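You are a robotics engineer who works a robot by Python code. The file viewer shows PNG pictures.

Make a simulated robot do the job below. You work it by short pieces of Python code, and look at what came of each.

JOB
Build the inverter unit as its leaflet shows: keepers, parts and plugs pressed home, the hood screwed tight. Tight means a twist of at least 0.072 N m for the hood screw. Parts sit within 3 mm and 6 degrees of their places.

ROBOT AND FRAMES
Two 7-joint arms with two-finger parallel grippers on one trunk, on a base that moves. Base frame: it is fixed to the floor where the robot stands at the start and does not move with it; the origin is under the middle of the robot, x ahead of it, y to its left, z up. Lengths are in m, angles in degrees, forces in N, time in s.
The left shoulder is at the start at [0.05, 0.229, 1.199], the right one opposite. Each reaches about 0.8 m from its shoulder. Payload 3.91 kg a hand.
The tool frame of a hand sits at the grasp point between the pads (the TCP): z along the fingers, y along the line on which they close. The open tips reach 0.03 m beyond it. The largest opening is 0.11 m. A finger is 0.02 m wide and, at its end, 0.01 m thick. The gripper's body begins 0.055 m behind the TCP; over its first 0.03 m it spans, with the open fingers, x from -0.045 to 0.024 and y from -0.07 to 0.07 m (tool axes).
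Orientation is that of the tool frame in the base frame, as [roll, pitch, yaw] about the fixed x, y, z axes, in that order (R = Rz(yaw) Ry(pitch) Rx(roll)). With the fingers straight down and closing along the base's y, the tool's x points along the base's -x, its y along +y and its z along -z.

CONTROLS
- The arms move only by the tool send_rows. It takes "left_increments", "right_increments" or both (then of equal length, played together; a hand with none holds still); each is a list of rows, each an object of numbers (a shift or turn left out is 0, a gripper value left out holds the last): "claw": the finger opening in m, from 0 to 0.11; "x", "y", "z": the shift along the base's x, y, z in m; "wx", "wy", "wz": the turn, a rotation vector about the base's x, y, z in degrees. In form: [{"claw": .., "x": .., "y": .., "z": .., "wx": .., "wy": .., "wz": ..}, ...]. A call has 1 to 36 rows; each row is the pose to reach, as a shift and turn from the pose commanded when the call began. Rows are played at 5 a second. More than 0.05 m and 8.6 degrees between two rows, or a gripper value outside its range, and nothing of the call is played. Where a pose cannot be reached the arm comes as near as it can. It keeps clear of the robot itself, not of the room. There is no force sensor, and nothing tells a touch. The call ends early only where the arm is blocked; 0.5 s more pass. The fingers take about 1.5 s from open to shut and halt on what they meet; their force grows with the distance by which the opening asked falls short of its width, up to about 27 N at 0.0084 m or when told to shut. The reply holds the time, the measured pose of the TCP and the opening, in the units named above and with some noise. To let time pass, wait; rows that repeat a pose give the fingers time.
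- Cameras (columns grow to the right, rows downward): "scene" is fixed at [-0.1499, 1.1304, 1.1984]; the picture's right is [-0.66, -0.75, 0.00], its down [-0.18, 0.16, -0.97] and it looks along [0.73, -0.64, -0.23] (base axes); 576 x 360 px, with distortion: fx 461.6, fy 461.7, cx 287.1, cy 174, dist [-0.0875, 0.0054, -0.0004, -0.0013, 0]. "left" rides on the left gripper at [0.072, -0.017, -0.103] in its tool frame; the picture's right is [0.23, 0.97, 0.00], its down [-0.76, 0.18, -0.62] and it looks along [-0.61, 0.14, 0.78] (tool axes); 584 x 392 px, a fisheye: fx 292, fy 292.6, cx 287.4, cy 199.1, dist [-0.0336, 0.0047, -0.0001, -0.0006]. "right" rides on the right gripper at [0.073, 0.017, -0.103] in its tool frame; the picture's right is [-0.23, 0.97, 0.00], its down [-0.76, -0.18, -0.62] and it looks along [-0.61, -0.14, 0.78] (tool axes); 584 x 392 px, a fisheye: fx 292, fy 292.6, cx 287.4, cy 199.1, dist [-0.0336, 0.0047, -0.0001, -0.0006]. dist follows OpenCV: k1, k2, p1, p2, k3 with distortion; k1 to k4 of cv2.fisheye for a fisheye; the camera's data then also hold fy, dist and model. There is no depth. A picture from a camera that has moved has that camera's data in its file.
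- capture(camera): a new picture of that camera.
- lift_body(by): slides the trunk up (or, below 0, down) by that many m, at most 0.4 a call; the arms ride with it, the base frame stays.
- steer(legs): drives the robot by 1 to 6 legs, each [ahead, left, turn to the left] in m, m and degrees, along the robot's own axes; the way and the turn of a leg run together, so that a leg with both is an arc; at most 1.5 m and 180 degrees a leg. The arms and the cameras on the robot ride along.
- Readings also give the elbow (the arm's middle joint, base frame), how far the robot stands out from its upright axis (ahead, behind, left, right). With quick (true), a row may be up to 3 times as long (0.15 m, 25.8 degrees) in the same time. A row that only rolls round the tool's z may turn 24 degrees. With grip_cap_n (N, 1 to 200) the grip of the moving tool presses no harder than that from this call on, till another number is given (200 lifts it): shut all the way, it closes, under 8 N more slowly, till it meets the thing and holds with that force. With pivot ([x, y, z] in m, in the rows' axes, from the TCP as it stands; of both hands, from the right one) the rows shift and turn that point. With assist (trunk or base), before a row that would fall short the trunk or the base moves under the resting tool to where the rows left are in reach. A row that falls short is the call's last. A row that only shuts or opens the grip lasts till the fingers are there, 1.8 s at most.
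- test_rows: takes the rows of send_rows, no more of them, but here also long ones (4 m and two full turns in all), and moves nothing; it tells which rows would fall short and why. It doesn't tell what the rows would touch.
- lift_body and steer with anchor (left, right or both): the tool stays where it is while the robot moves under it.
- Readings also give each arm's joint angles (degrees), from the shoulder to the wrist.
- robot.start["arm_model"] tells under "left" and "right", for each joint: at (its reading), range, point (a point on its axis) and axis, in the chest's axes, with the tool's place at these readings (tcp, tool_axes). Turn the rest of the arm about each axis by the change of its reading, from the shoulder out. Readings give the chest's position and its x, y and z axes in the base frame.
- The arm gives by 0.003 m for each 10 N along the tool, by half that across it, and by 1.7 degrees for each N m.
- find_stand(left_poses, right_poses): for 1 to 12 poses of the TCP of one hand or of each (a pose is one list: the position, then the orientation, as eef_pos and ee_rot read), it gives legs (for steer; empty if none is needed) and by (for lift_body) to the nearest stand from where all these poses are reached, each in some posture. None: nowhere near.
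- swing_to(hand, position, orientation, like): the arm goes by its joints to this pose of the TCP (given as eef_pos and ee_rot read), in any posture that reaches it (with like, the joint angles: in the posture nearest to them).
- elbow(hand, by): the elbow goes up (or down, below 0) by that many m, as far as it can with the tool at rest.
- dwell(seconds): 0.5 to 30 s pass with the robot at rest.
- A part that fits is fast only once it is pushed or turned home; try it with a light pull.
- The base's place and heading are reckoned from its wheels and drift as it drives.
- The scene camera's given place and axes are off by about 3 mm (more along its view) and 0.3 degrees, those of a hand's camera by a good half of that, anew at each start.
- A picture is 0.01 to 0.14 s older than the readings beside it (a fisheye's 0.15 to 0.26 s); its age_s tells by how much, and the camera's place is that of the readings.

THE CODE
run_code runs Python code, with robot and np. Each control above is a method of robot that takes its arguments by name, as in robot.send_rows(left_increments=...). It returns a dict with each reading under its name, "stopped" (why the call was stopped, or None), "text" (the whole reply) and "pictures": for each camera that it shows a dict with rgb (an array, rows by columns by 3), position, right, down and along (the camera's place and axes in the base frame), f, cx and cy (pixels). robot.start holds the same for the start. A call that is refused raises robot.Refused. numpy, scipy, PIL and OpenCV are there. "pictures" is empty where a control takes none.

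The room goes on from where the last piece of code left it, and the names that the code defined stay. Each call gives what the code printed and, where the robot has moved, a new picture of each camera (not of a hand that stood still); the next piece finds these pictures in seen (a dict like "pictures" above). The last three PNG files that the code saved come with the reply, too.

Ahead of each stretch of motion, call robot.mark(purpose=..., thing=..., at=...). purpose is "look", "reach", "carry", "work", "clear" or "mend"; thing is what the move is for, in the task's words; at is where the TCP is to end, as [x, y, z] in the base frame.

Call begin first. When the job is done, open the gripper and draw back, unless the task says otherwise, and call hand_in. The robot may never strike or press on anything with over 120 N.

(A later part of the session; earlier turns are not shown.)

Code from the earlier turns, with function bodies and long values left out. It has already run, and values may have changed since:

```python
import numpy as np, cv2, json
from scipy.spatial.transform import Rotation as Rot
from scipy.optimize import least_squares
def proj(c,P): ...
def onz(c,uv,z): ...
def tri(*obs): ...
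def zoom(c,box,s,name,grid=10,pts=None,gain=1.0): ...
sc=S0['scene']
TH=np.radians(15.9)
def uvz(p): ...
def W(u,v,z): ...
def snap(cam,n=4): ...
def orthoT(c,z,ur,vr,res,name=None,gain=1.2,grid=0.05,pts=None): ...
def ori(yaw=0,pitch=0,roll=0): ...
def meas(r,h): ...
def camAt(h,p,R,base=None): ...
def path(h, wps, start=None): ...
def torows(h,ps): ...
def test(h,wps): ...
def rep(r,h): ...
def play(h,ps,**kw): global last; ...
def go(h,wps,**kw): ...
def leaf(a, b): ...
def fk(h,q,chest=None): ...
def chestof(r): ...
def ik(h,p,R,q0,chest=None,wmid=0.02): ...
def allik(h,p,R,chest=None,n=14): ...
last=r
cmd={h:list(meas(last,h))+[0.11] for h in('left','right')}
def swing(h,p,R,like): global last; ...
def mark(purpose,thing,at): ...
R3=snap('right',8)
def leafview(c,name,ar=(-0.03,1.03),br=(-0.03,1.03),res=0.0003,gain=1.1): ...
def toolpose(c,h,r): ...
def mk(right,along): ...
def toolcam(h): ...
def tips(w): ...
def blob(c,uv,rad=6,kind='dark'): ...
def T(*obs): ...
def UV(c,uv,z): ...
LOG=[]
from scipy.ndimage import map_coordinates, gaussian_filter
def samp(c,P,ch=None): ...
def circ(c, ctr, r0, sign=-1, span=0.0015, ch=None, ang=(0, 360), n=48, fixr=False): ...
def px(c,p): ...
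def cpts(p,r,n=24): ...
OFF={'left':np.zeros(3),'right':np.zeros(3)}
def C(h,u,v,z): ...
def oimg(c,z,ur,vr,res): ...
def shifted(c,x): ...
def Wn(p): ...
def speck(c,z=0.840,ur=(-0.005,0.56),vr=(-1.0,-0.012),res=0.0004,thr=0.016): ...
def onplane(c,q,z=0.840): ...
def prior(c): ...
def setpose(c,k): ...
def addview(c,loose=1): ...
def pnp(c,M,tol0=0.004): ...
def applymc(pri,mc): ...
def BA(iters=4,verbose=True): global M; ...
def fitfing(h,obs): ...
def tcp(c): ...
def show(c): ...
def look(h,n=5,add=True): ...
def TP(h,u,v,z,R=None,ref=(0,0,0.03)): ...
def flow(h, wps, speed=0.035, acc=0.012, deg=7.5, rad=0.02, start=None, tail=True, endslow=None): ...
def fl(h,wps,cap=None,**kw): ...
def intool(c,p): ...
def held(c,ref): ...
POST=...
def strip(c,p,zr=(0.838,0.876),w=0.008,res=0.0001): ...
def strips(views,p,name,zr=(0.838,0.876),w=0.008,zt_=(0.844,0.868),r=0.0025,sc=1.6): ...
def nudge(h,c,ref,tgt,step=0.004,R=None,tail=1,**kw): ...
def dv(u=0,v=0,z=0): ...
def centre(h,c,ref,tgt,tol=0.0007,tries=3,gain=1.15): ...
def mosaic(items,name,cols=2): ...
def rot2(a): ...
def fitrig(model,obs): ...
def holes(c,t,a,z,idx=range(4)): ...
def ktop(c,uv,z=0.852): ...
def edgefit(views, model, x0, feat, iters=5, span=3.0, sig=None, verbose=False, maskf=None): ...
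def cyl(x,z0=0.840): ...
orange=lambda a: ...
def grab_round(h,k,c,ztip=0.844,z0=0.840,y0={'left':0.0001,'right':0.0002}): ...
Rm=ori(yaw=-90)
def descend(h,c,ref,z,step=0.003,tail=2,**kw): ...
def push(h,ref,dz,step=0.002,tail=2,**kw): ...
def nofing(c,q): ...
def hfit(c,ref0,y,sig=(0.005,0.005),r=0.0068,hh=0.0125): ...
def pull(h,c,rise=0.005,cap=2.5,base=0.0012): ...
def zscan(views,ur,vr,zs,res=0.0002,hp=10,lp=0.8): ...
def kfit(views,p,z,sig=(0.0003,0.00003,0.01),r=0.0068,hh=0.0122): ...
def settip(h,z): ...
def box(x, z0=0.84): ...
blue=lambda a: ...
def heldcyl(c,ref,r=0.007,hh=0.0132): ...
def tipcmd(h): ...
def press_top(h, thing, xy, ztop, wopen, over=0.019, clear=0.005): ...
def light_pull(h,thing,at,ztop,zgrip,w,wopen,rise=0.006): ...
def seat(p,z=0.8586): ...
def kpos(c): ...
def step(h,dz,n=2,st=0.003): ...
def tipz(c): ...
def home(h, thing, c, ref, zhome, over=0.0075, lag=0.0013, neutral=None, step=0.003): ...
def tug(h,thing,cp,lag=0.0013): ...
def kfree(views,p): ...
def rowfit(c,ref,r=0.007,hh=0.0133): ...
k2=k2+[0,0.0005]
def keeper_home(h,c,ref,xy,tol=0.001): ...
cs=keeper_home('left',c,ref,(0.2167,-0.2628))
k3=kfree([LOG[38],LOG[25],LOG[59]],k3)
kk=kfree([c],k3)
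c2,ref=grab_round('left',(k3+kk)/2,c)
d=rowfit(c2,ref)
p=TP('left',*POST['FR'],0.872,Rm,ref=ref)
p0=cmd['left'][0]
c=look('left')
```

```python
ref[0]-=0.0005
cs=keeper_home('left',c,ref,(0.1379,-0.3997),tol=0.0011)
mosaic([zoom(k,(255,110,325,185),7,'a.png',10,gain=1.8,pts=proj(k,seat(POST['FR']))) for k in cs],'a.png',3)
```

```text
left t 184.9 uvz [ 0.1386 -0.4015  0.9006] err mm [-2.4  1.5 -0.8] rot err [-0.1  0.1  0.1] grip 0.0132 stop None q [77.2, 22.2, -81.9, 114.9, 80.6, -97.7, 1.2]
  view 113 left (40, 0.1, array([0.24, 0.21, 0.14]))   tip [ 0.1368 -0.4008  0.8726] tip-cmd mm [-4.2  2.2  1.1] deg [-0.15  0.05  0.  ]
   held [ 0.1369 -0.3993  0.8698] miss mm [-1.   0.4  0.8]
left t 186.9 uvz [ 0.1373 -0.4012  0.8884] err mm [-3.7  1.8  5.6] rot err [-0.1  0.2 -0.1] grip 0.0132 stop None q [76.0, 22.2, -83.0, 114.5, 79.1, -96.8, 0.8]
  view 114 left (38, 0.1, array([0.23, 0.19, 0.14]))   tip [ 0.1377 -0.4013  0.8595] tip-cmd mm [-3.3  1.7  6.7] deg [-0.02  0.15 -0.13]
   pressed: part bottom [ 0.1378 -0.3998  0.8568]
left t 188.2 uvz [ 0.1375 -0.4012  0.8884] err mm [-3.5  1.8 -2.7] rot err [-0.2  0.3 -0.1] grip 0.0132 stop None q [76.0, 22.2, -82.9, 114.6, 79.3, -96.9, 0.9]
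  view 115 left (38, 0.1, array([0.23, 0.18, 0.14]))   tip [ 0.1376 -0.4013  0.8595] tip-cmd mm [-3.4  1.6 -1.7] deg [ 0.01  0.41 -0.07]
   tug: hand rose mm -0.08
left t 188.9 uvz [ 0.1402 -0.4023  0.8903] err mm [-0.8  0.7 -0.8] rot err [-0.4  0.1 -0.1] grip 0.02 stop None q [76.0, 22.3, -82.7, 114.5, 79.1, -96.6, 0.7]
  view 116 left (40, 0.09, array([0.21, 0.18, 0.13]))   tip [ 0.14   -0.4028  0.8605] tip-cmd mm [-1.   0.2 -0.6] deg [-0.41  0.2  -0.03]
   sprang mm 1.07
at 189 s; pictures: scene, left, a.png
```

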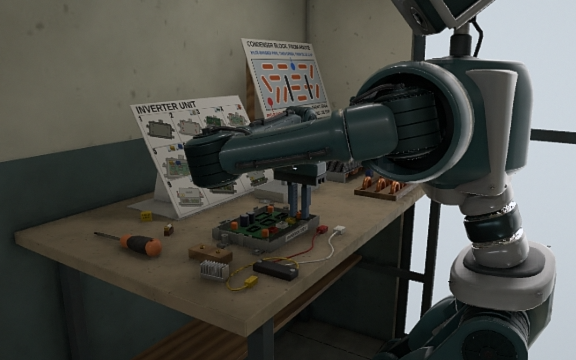

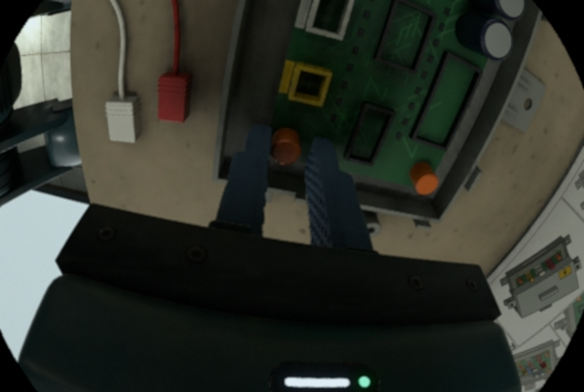

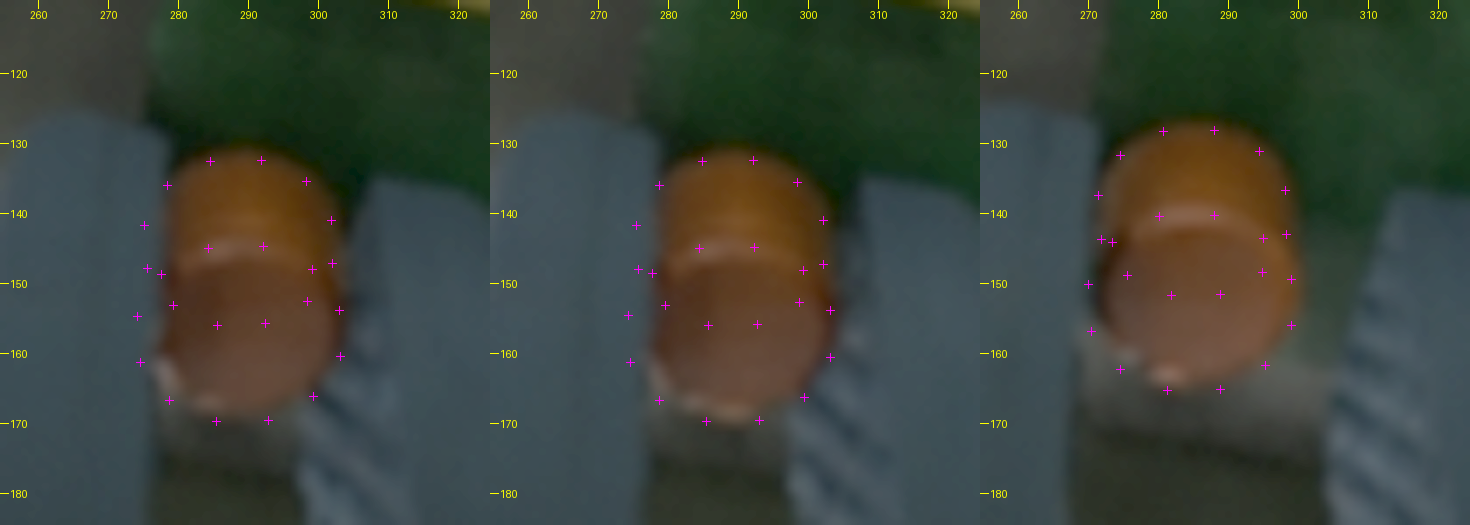

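```python
BA(2,False)
for i in(39,45,70,103,107,111,114,116): show(LOG[i])
Z=np.arange(0.852,0.866,0.0001)
for a,b in((116,72),(112,72),(116,37),(72,37)):
    print(a,b,'front right resistors',zscan([LOG[a],LOG[b]],(0.152,0.163),(-0.385,-0.345),Z),'back resistors',zscan([LOG[a],LOG[b]],(0.189,0.198),(-0.385,-0.345),Z))
strips([LOG[i] for i in(116,112,72,61)],POST['BR'],'a.png',r=0.007,w=0.010,zt_=(0.8586,0.8722),zr=(0.845,0.885),sc=1.5)
strips([LOG[i] for i in(116,109,104,101)],POST['FL'],'b.png',r=0.007,w=0.010,zt_=(0.8586,0.8722),zr=(0.845,0.885),sc=1.5)
```

```text
tip [ 0.3508 -0.459   0.8429] tip-cmd mm [-0.5  0.2  0.7] deg [0.1  0.07 0.12]
   tip [ 0.2182 -0.3986  0.8615] tip-cmd mm [ 0.9  2.  11.8] deg [ 0.14 -0.28  0.27]
   tip [ 0.2185 -0.399   0.8718] tip-cmd mm [ 1.3  0.7 21.8] deg [ 0.06 -0.65 -0.15]
   tip [ 0.3101 -0.0494  0.8427] tip-cmd mm [-1.9 -0.  -1.4] deg [-0.09  0.26 -0.08]
   tip [ 0.2172 -0.2637  0.8614] tip-cmd mm [-0.9  1.2  7. ] deg [-0.06  0.06 -0.  ]
   tip [ 0.3454 -0.3519  0.8424] tip-cmd mm [-1.2 -0.1 -0.7] deg [-0.05  0.14 -0.06]
   tip [ 0.1381 -0.4013  0.8593] tip-cmd mm [-2.9  1.7  6.5] deg [ 0.04  0.19 -0.18]
   tip [ 0.1404 -0.4027  0.8603] tip-cmd mm [-0.6  0.3 -0.8] deg [-0.35  0.24 -0.08]
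116 72 front right resistors (0.8587, 0.91) back resistors (0.8587, 0.89)
112 72 front right resistors (0.8586, 0.91) back resistors (0.8586, 0.89)
116 37 front right resistors (0.8592, 0.86) back resistors (0.8524, 0.49)
72 37 front right resistors (0.8587, 0.88) back resistors (0.8588, 0.26)
at 189 s; pictures: a.png, b.png
```

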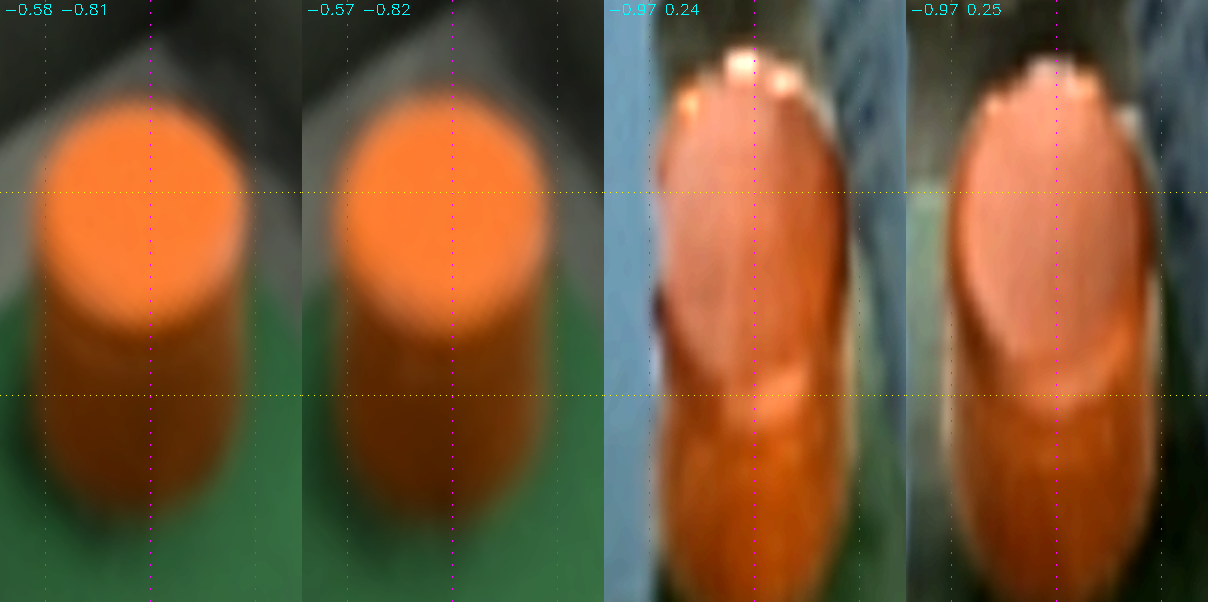

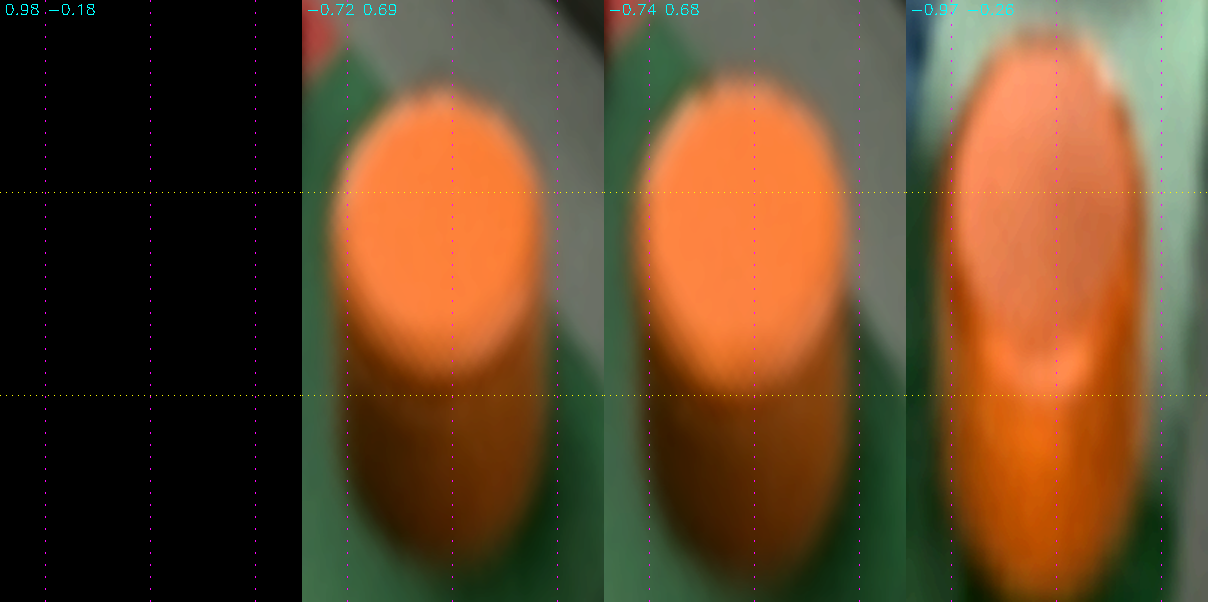

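```python
mosaic([zoom(LOG[109],(470,60,584,250),5,'b.png',10,gain=1.5),zoom(LOG[104],(470,60,584,250),5,'b.png',10,gain=1.5),zoom(R3,(430,0,520,60),6,'b.png',10,gain=1.5)],'a.png',3)
zoom(sc,(120,195,200,245),12,'b.png',10,gain=1.5)
yel=lambda a:(a[...,0]+a[...,1]-2*a[...,2])/(a.sum(2)+30)
print(T((LOG[109],(562,180)),(LOG[104],(555,173)),(LOG[38],(545,210))),UV(LOG[109],(562,180),0.85))
```

```text
(array([ 0.4518, -0.2272,  0.858 ]), array([ 2. ,  1.2,  2.2,  0.5, -2.4, -3.7])) [ 0.4615 -0.2291  0.85  ]
at 189 s; pictures: a.png, b.png
```

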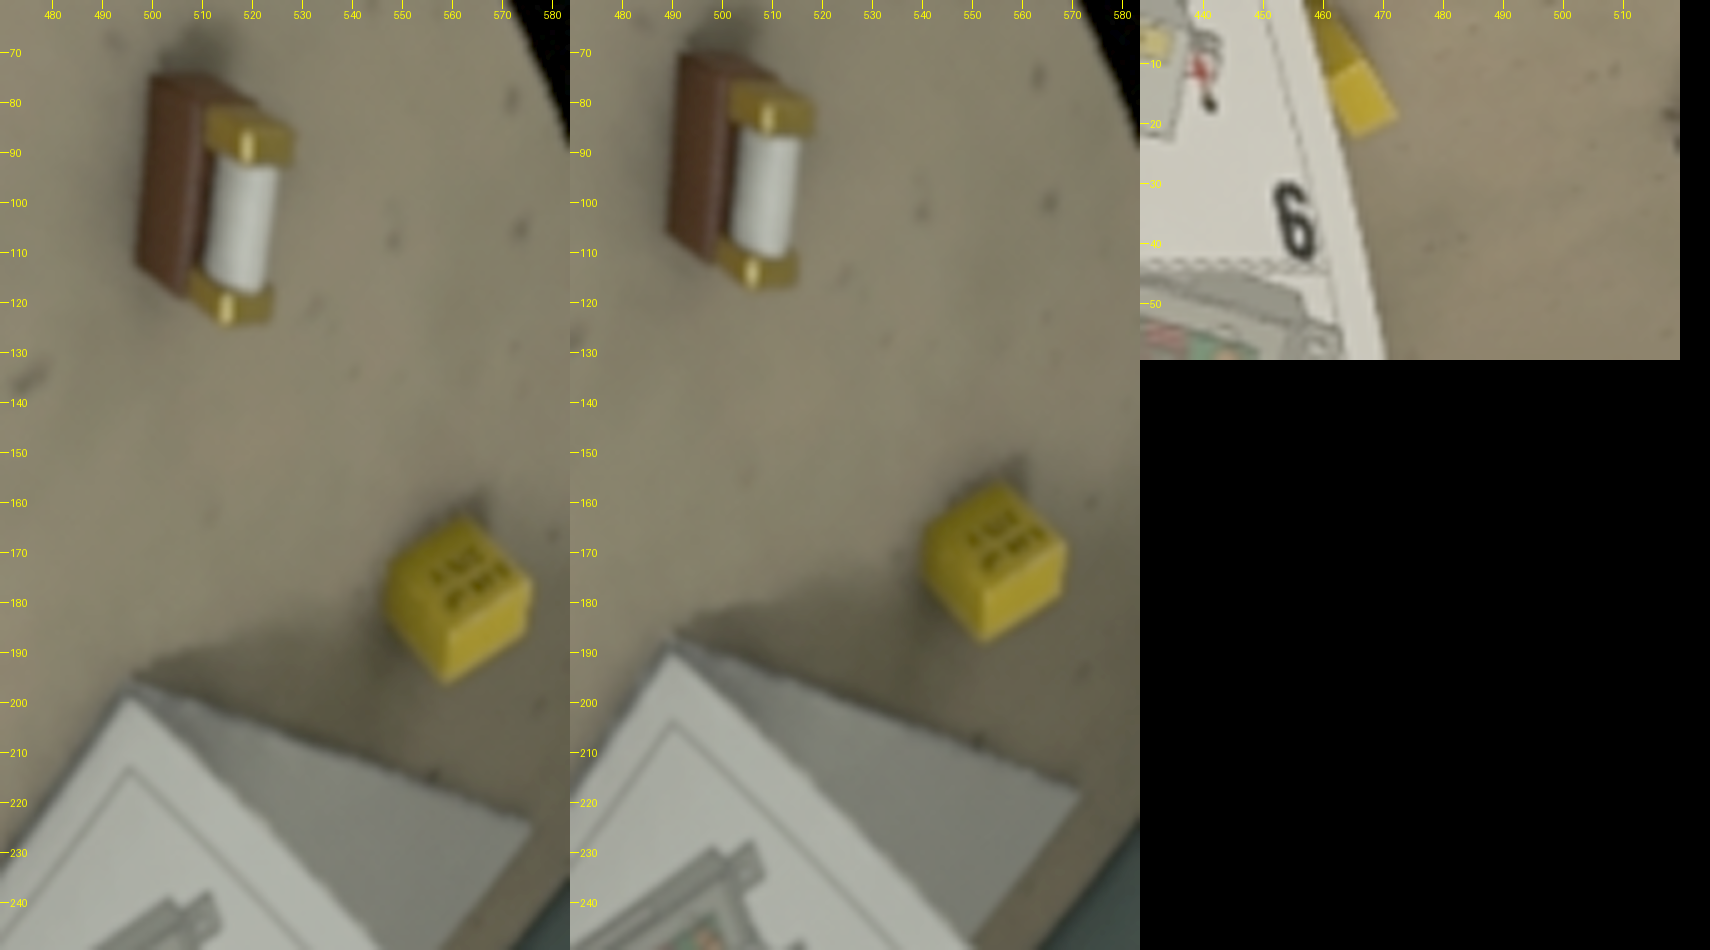

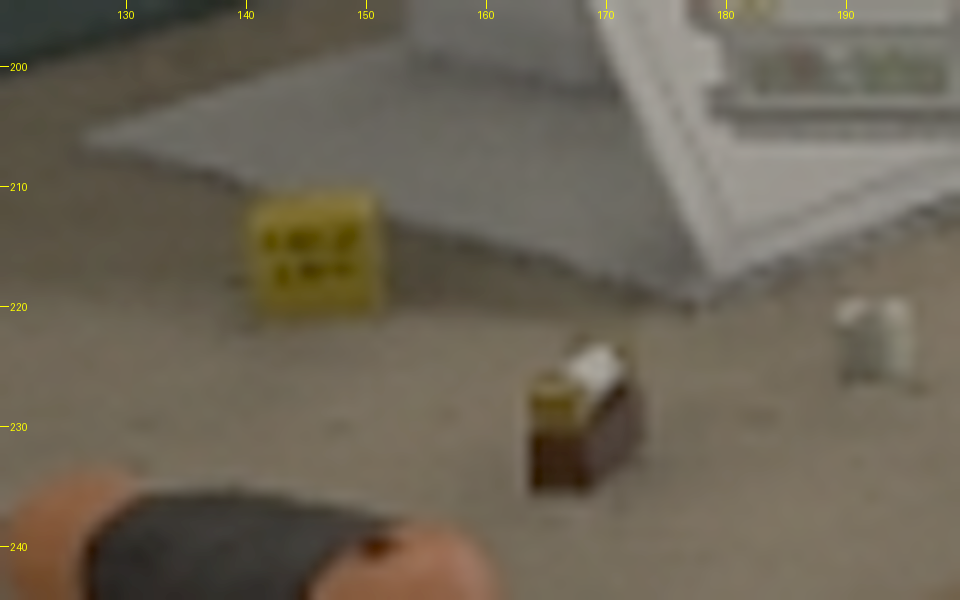

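```python
best=[]
for ya in(-0.9,-0.6):
    x,e=edgefit([LOG[109],LOG[104],LOG[107]],box,[0.462,-0.229,ya,0.006,0.011,0.018],yel,span=4,iters=8,sig=[0.01,0.01,0.5,0.003,0.003,0.005]);print(x.round(4),np.degrees(x[2]),e);best.append((e,x))
xy_=min(best,key=lambda b:b[0])[1]
def around(k,p,r=30,s=7,pts=None,gain=1.6):
    q=px(k,p);q=np.clip(q,[r,r],[584-r,392-r]);return zoom(k,np.r_[q-r,q+r],s,'x.tmp.bmp',0,gain=gain,pts=pts)
mosaic([around(k,(xy_[0],xy_[1],0.85),pts=proj(k,box(xy_))) for k in(LOG[109],LOG[104],R3)],'a.png',3)
print('leaflet corner',UV(LOG[109],(495.5,196),0.8425),UV(LOG[109],(576,224.5),0.842),UV(LOG[38],(521,149),0.8425))
print('leaflet left edge',[T((LOG[109],a),(R3,b)) for a,b in[((537,240),(462,12))]])
```

```text
[ 0.4568 -0.2288 -0.814   0.0057  0.0113  0.0231] -46.63616330192576 0.21
[ 0.4568 -0.2288 -0.8136  0.0057  0.0113  0.0231] -46.61567403537872 0.21
leaflet corner [ 0.3921 -0.271   0.8425] [ 0.5838 -0.2702  0.842 ] [ 0.3931 -0.2669  0.8425]
leaflet left edge [(array([ 0.4158, -0.2701,  0.8915]), array([ 2.6,  0.9, -1.3, -3.2]))]
at 189 s; pictures: a.png
```

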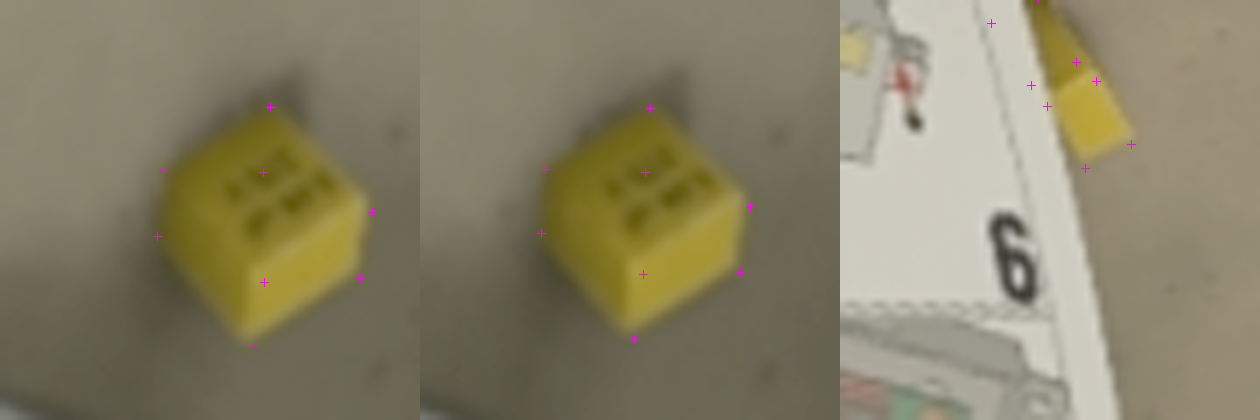

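```python
Ry=ori(yaw=np.degrees(xy_[2]),pitch=25);OFF['left']=dv(-0.001,0.0005,0)
p=TP('left',xy_[0],xy_[1],0.885,Ry);p0=cmd['left'][0]
w=[(p0+dv(z=0.06),None,None),(TP('left',0.32,-0.22,0.925,Ry),Ry,0.038),(p+dv(-0.015,0.01,0.012),None,None),(p,None,None)]
test('left',w+[(p-dv(z=0.035),None,None)])
mark('reach','yellow relay',p-dv(z=0.034))
fl('left',w,rad=0.03,speed=0.04)
c=look('left')
x,e=edgefit([c,LOG[109],LOG[104]],box,[xy_[0]+0.002,xy_[1],xy_[2],0.0057,0.0113,0.019],yel,span=4,iters=8,sig=[0.01,0.01,0.5,0.003,0.003,0.005],maskf=nofing);print(x.round(4),np.degrees(x[2]),e)
mosaic([around(k,(x[0],x[1],0.85),s=10,pts=proj(k,box(x))) for k in(c,LOG[109])],'a.png',2)
```

```text
every row is in reach
left t 192.7 uvz [ 0.4481 -0.2194  0.9127] err mm [-1.   0.7  0.5] rot err [ 0.1  0.1 -0.3] grip 0.0383 stop None q [76.9, 30.4, -69.7, 56.1, 83.4, -72.0, -25.1]
  view 117 left (46, 0.14, array([0.21, 0.13, 0.13]))   tip [ 0.455  -0.2273  0.8844] tip-cmd mm [-2.9  2.  -0.6] deg [ 0.1   0.16 -0.27]
[ 0.4558 -0.2284 -0.8041  0.0054  0.0115  0.0236] -46.070063273440624 0.27
at 193 s; pictures: scene, left, a.png
```

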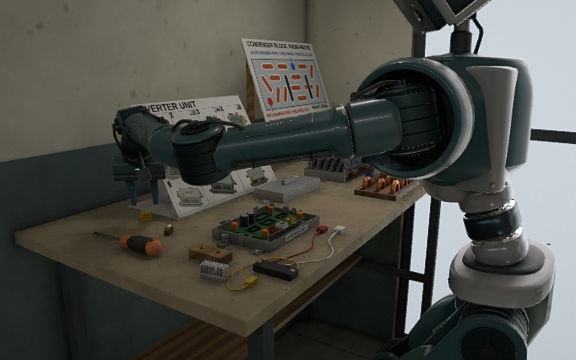

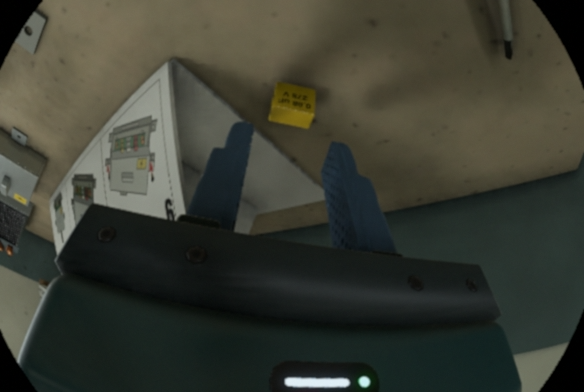

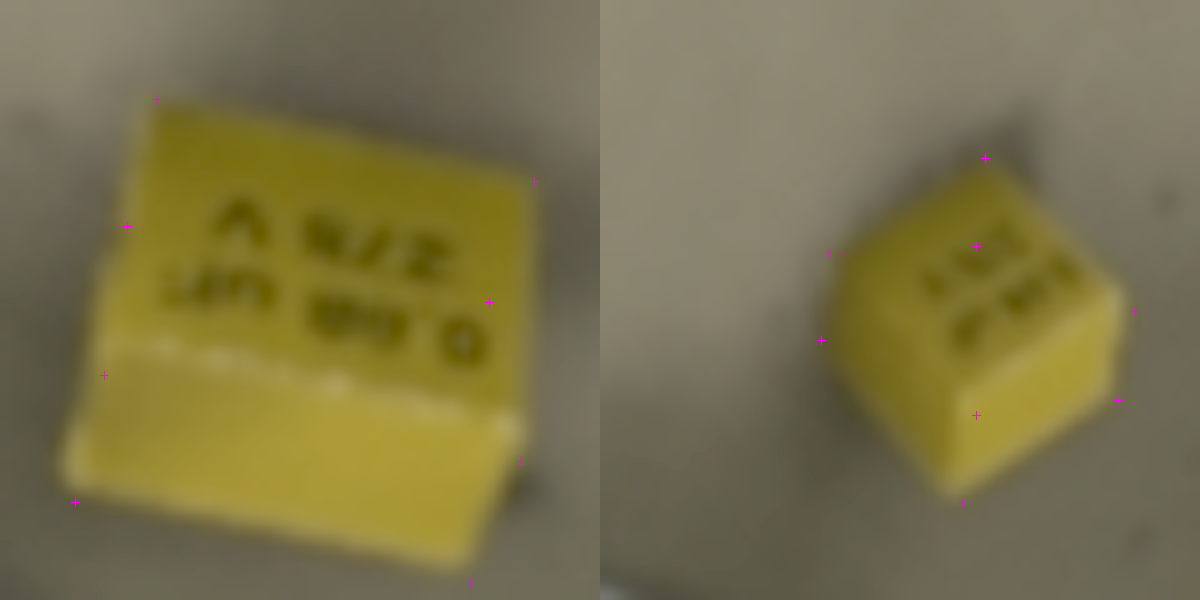

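```python
def unz(k,p,pts,r=30,s=10,xo=0):
    q=px(k,p);q=np.clip(q,[r,r],[584-r,392-r]);o=(q-r).astype(int);return [(o[0]+(a-xo)/s-0.5,o[1]+b/s-0.5) for a,b in pts]
def cornerfit(obs,x0,sig,model=box):
    x=np.array(x0,float)
    for it in range(3):
        idx=[[int(np.argmin(np.linalg.norm(proj(k,model(x))-p,axis=1))) for p in ps] for k,ps in obs]
        r=least_squares(lambda y:np.r_[np.concatenate([(proj(k,model(y))[i]-np.array(ps)).ravel() for (k,ps),i in zip(obs,idx)]),0.3*(y-x0)/np.array(sig)],x,x_scale=sig);x=r.x
    print(x.round(4),np.degrees(x[2]).round(1),np.abs(r.fun).max().round(2));return x
p_=(x[0],x[1],0.85)
xy_=cornerfit([(c,unz(c,p_,[(153,103),(533,185),(100,340),(522,428),(68,485),(466,570)])),(LOG[109],unz(LOG[109],p_,[(987,163),(1122,292),(960,397),(950,496),(1110,388),(838,258),(828,335)],xo=600))],np.r_[x[:3],0.006,0.011,0.02],[0.01,0.01,0.5,0.003,0.003,0.005])
OFF['left']=c['off'];Ry2=Rot.from_euler('z',np.degrees(xy_[2])-(-46.6)+0.27,degrees=True)*Ry
p=TP('left',xy_[0]+0.0007,xy_[1]-0.0007,0.8515,Ry2);mark('reach','yellow relay',p)
fl('left',[(p+dv(z=0.018),Ry2,None),(p,None,None)],acc=0.008,rad=0.008)
cg=look('left')
zoom(cg,(230,100,350,200),8,'a.png',10,gain=1.5,pts=proj(cg,box(xy_)))
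```

```text
[ 0.456  -0.2287 -0.8077  0.0058  0.0117  0.0215] -46.3 1.24
left t 194.0 uvz [ 0.4502 -0.2219  0.8781] err mm [-0.5  0.4 -1.2] rot err [-0.   0.1 -0.4] grip 0.0383 stop None q [73.8, 29.1, -69.8, 54.2, 82.1, -68.6, -25.9]
  view 118 left (43, 0.21, array([0.16, 0.1 , 0.12]))   tip [ 0.4575 -0.2306  0.8524] tip-cmd mm [-2.1  0.8  0.3] deg [ 0.08  0.08 -0.34]
at 194 s; pictures: scene, left, a.png
```

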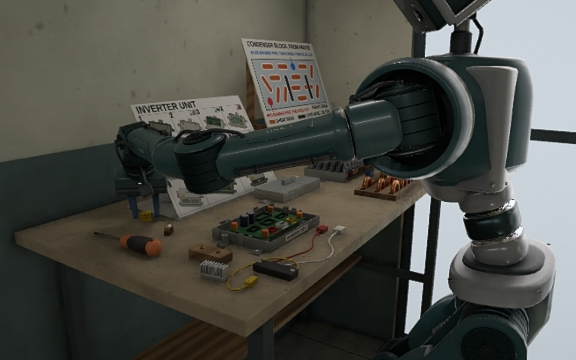

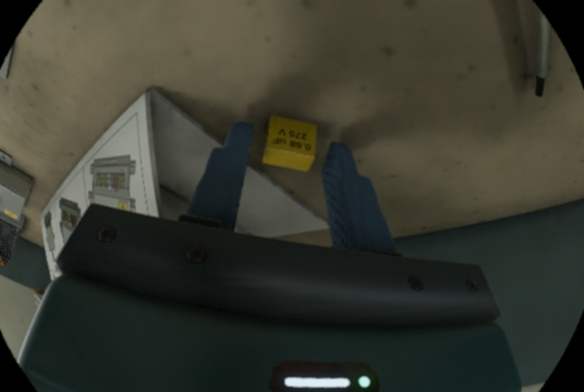

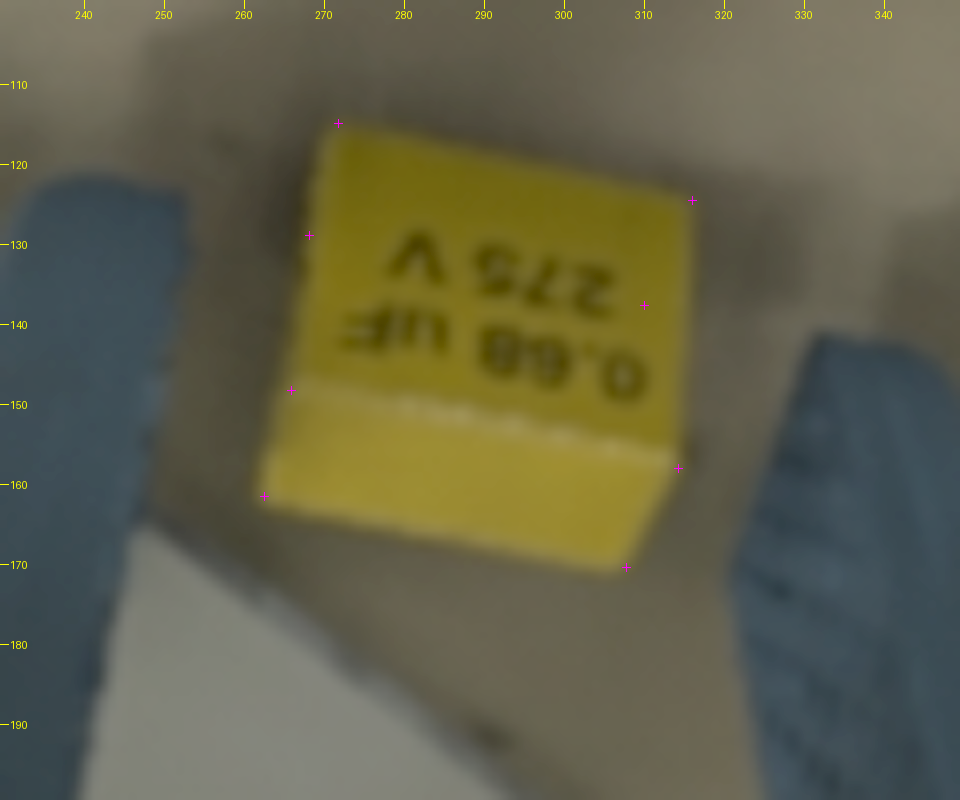

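```python
go('left',[(None,None,0.0)]);c2=look('left')
Z=np.arange(0.858,0.870,0.0001)
print('socket top',zscan([LOG[37],LOG[109]],(0.165,0.189),(-0.298,-0.262),Z),zscan([LOG[37],LOG[116]],(0.165,0.189),(-0.405,-0.368),Z),'header',zscan([LOG[37],LOG[116]],(0.128,0.152),(-0.38,-0.355),Z))
orthoT(LOG[37],0.8628,(0.125,0.232),(-0.415,-0.25),0.00011,'a.png',grid=0.005,gain=1.9)
zoom(c2,(230,100,350,200),6,'b.png',10,gain=1.5,pts=proj(c2,box(xy_)))
```

```text
left t 194.8 uvz [ 0.4505 -0.2225  0.8792] err mm [-0.2 -0.2 -0.1] rot err [-0.1 -0.1 -0.5] grip 0.0229 stop None q [73.9, 29.2, -69.8, 54.2, 82.1, -68.7, -25.8]
  view 119 left (42, 0.22, array([0.16, 0.11, 0.12]))   tip [ 0.4578 -0.2318  0.8518] tip-cmd mm [-1.7 -0.4 -0.3] deg [ 0.03  0.04 -0.38]
socket top (0.8584, 0.25) (0.8607, 0.85) header (0.864, 0.8)
at 195 s; pictures: scene, left, a.png, b.png
```

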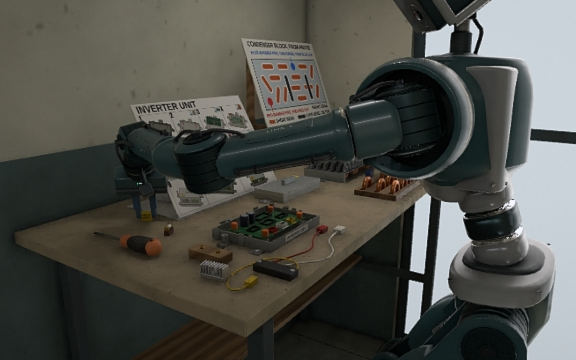

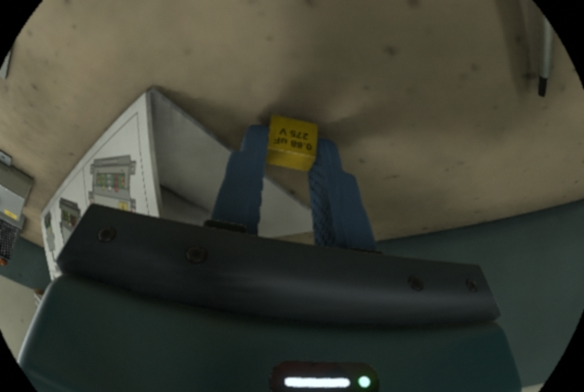

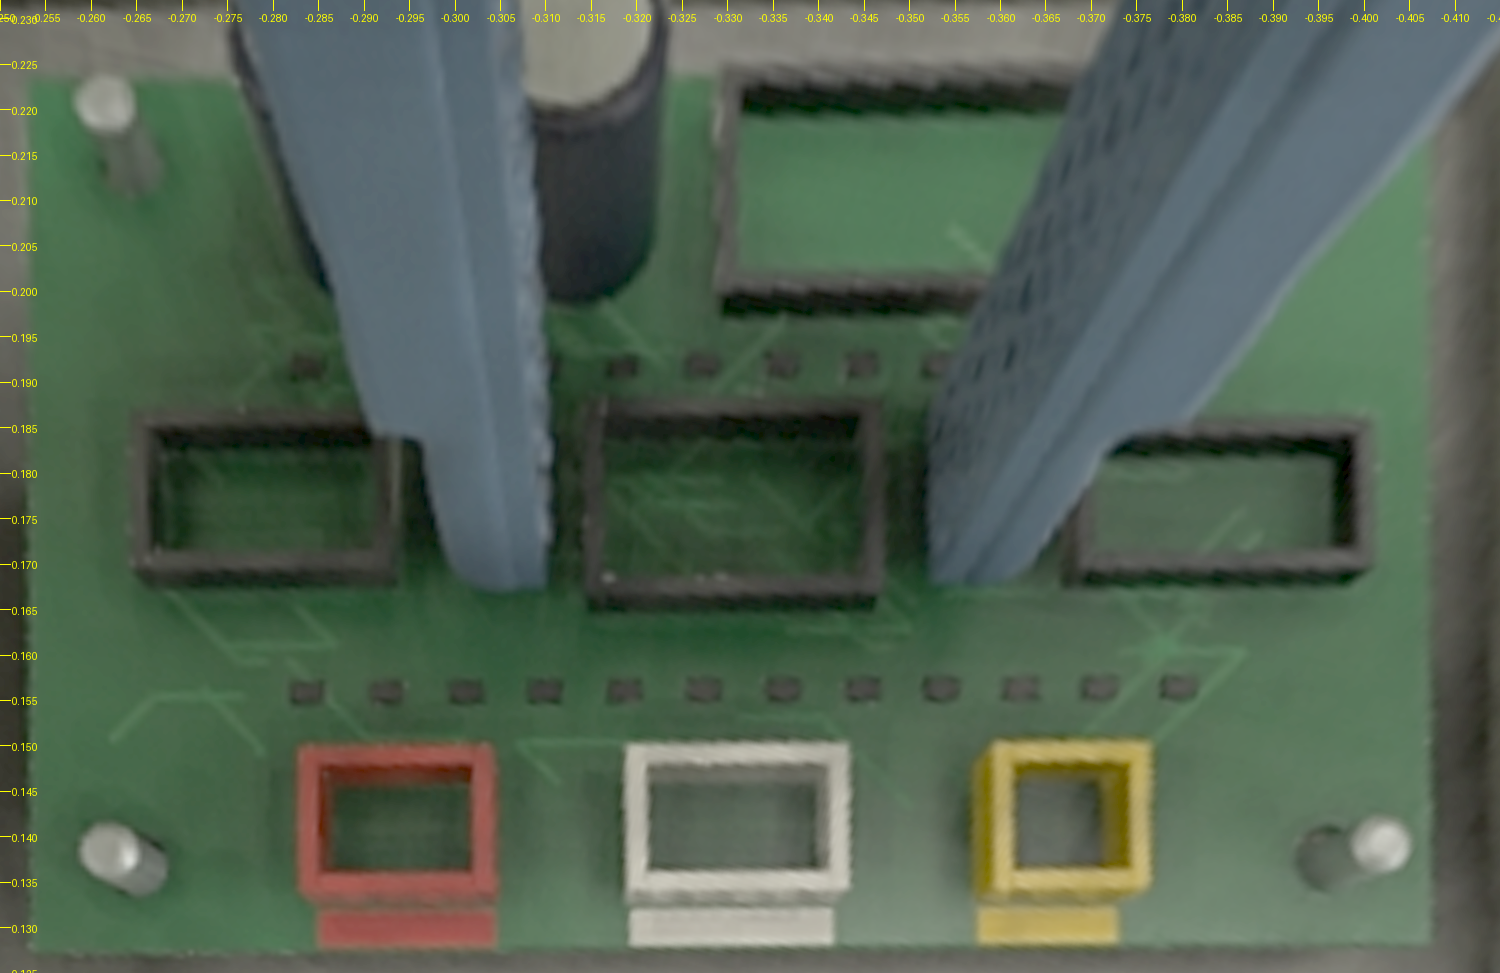

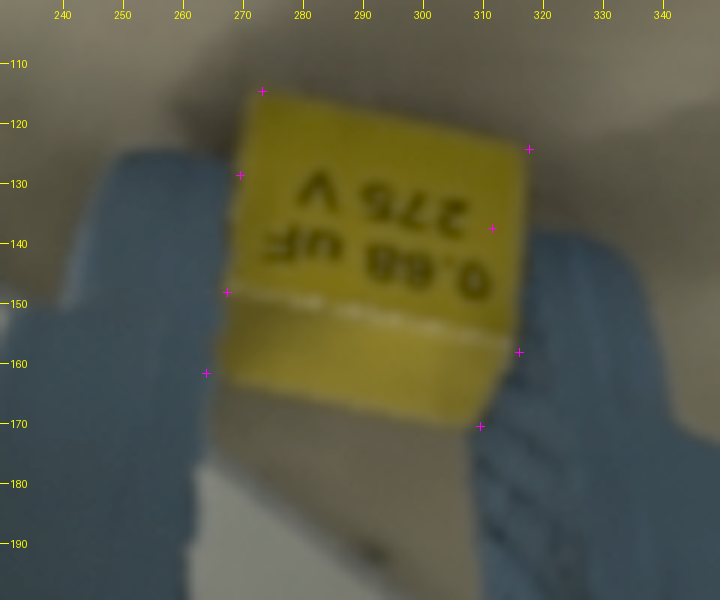

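```python
xg=cornerfit([(c2,[(271.2,114.0),(317.3,123.3),(266.7,146.7),(315.3,156.3),(308,170.8)])],np.r_[xy_[:3],0.006,0.012,0.021],[0.003,0.003,0.1,0.0001,0.0002,0.001])
def grasped(c,x,z0=0.840):
    # part frame in the tool frame
    P,R=tcp(c);return intool(c,(x[0],x[1],z0)),R.inv()*Rot.from_euler('z',TH+x[2])
def partpose(c,G):
    P,R=tcp(c);return uvz(P+R.apply(G[0])),(Rot.from_euler('z',-TH)*R*G[1]).as_rotvec(degrees=True).round(2)
def partpts(c,G,x):
    P,R=tcp(c);return P+R.apply(G[0]+G[1].apply([[a*x[3],b*x[4],k*x[5]] for a in(-1,1) for b in(-1,1) for k in(0,1)]))
def aim(G,yaw): return Rot.from_euler('z',TH+np.radians(yaw))*G[1].inv()
G=grasped(c2,xg);ref=G[0];print(ref,partpose(c2,G))
SOCK={'yellow':(0.1780,-0.2792),'blue':(0.1777,-0.3309),'fuse':(0.1778,-0.3848)}
Rt=aim(G,0.1);OFF['left']=dv(-0.001,0.0008,0)
p=TP('left',*SOCK['yellow'],0.871,Rt,ref=ref);p0=cmd['left'][0]
w=[(p0+dv(z=0.035),None,None),(p0+dv(-0.06,0.015,0.07),None,None),(p+dv(z=0.035),Rt,None),(p,None,None)]
test('left',w);mark('carry','yellow capacitor',p-dv(z=0.012))
fl('left',w,rad=0.025,speed=0.04)
c=look('left');print(partpose(c,G))
def rect(p,a,b,z,yaw=0): return [W(*(np.array(p)+rot2(yaw)@[i*a,j*b]),z) for i in(-1,1) for j in(-1,1)]
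zoom(c,(230,80,350,190),9,'a.png',10,gain=1.7,pts=proj(c,np.r_[partpts(c,G,xg),rect(SOCK['yellow'],0.0087,0.0147,0.8628),rect(SOCK['yellow'],0.0066,0.0125,0.8628)]))
```

```text
[ 0.4555 -0.2291 -0.8083  0.0062  0.0118  0.0211] -46.3 0.67
[0.00818693 0.00016647 0.03916172] (array([ 0.4555, -0.2291,  0.84  ]), array([  0.  ,   0.  , -46.31]))
every row is in reach
left t 197.9 uvz [ 0.1693 -0.2809  0.9077] err mm [-0.6 -0.7 -2.3] rot err [-0.1 -0.1 -0.1] grip 0.0229 stop None q [69.5, 48.3, -78.1, 136.4, 52.9, -94.6, 83.2]
  view 120 left (42, 0.15, array([0.14, 0.27, 0.16]))   tip [ 0.1812 -0.2811  0.8814] tip-cmd mm [-1.4 -0.9 -1.3] deg [-0.14 -0.09 -0.2 ]
(array([ 0.1776, -0.2809,  0.8697]), array([-0.14, -0.09, -0.1 ]))
at 198 s; pictures: scene, left, a.png
```

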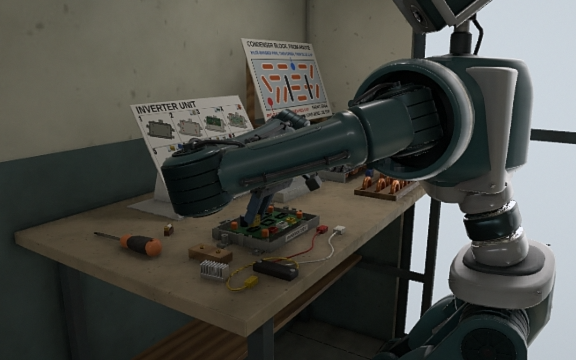

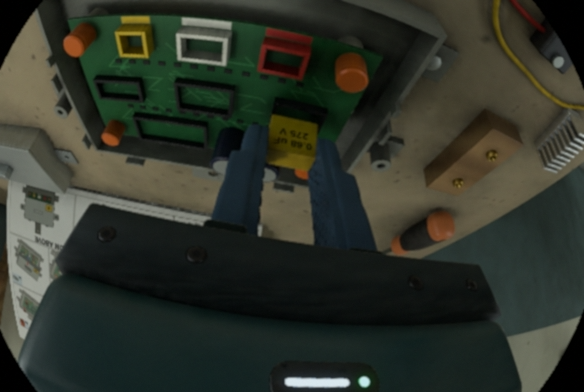

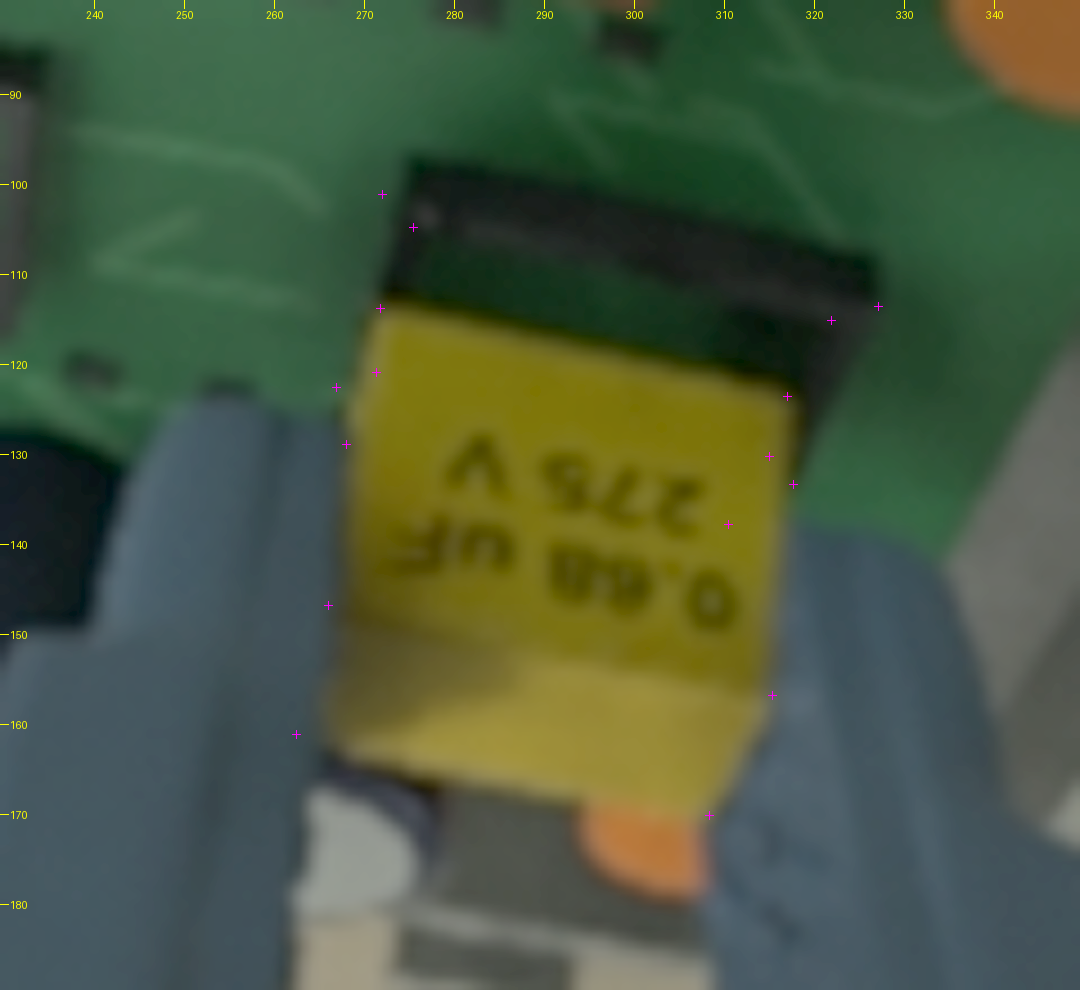

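```python
def regist(c,cref,ur,vr,z=0.8586,res=0.0001,sr=0.003):
    def pre(k,ur,vr):
        a=np.log(oimg(k,z,ur,vr,res).astype(np.float32)[...,1]+10);return cv2.GaussianBlur(a,(0,0),3)-cv2.GaussianBlur(a,(0,0),20)
    A=pre(cref,ur,vr);Bi=pre(c,(ur[0]-sr,ur[1]+sr),(vr[0]-sr,vr[1]+sr));r=cv2.matchTemplate(Bi,A,cv2.TM_CCOEFF_NORMED);i,j=np.unravel_index(r.argmax(),r.shape)
    return np.array([sr-i*res,sr-j*res]).round(5),round(float(r.max()),2)
for k in(c,LOG[116],LOG[109],LOG[72]):
    print([regist(k,LOG[37],(0.1535,0.166),vr) for vr in[(-0.305,-0.268),(-0.35,-0.31),(-0.39,-0.355)]])
orthoT(c,0.8628,(0.125,0.232),(-0.415,-0.25),0.00013,'a.png',grid=0.005,gain=1.9)
```

```text
[(array([0.    , 0.0001]), 0.83), (array([-0.0003,  0.0003]), 0.53), (array([0.    , 0.0002]), 0.69)]
[(array([0.003, 0.003]), 0.0), (array([0.0002, 0.0001]), 0.36), (array([ 0.0001, -0.0002]), 0.9)]
[(array([0.    , 0.0001]), 0.86), (array([0., 0.]), 0.3), (array([0.001 , 0.0002]), 0.14)]
[(array([0., 0.]), 0.28), (array([0., 0.]), 0.69), (array([-0.0001,  0.    ]), 0.89)]
at 198 s; pictures: a.png
```

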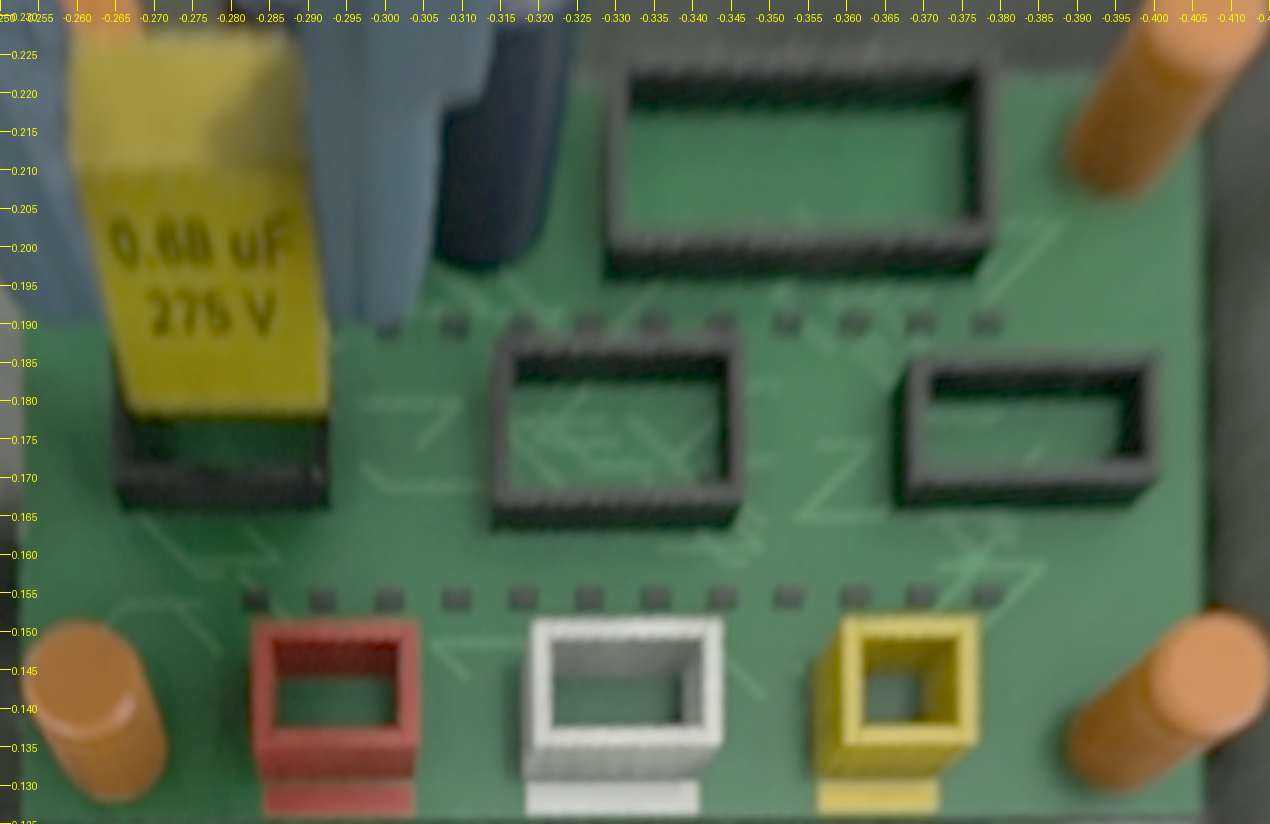

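```python
SOCK={'yellow':(0.1779,-0.2788),'blue':(0.1776,-0.3306),'fuse':(0.1778,-0.3846),'sink':(0.2124,-0.3545)}
def centre2(h,c,ref,tgt,tol=0.0005,tries=4,gain=0.9,zmin=None):
    for i in range(tries):
        e=np.array(tgt)-held(c,ref)
        if i and np.abs(e[:2]).max()<tol: break
        if i: e[2]=0 if held(c,ref)[2]>(zmin or tgt[2]-0.001) else 0.0008;e[:2]=np.where(np.abs(e[:2])<tol*0.6,0,e[:2]*gain)
        ps=path(h,[(cmd[h][0]+dv(*e),None,None,0.004)]);play(h,ps+[ps[-1]]*2)
        c=look(h);print('   miss mm',((held(c,ref)-np.array(tgt))*1000).round(1))
    return c,np.abs((np.array(tgt)-held(c,ref))[:2]).max()
c,e=centre2('left',c,ref,(*SOCK['yellow'],0.865))
zoom(c,(230,80,350,190),8,'a.png',10,gain=1.7,pts=proj(c,np.r_[partpts(c,G,xg),rect(SOCK['yellow'],0.0087,0.0144,0.8628),rect(SOCK['yellow'],0.0066,0.0124,0.8628)]))
```

```text
left t 198.8 uvz [ 0.168  -0.2773  0.9044] err mm [-2.2  0.8 -0.9] rot err [-0.1 -0.1 -0.1] grip 0.0229 stop None q [69.0, 48.9, -78.4, 136.3, 52.3, -93.9, 82.8]
  view 121 left (38, 0.19, array([0.15, 0.28, 0.19]))   tip [ 0.1814 -0.2784  0.8766] tip-cmd mm [-1.4 -0.4 -1.4] deg [-0.08 -0.14 -0.23]
   miss mm [ 0.   0.5 -0.2]
left t 199.5 uvz [ 0.168  -0.2773  0.9045] err mm [-2.2  1.2 -0.8] rot err [-0.1 -0.1 -0.1] grip 0.0229 stop None q [69.0, 48.9, -78.4, 136.3, 52.3, -93.9, 82.8]
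  view 122 left (38, 0.13, array([0.14, 0.26, 0.18]))   tip [ 0.1813 -0.2786  0.8767] tip-cmd mm [-1.5 -0.1 -1.4] deg [-0.1  -0.11 -0.23]
   miss mm [-0.1  0.3 -0.1]
at 200 s; pictures: scene, left, a.png
```

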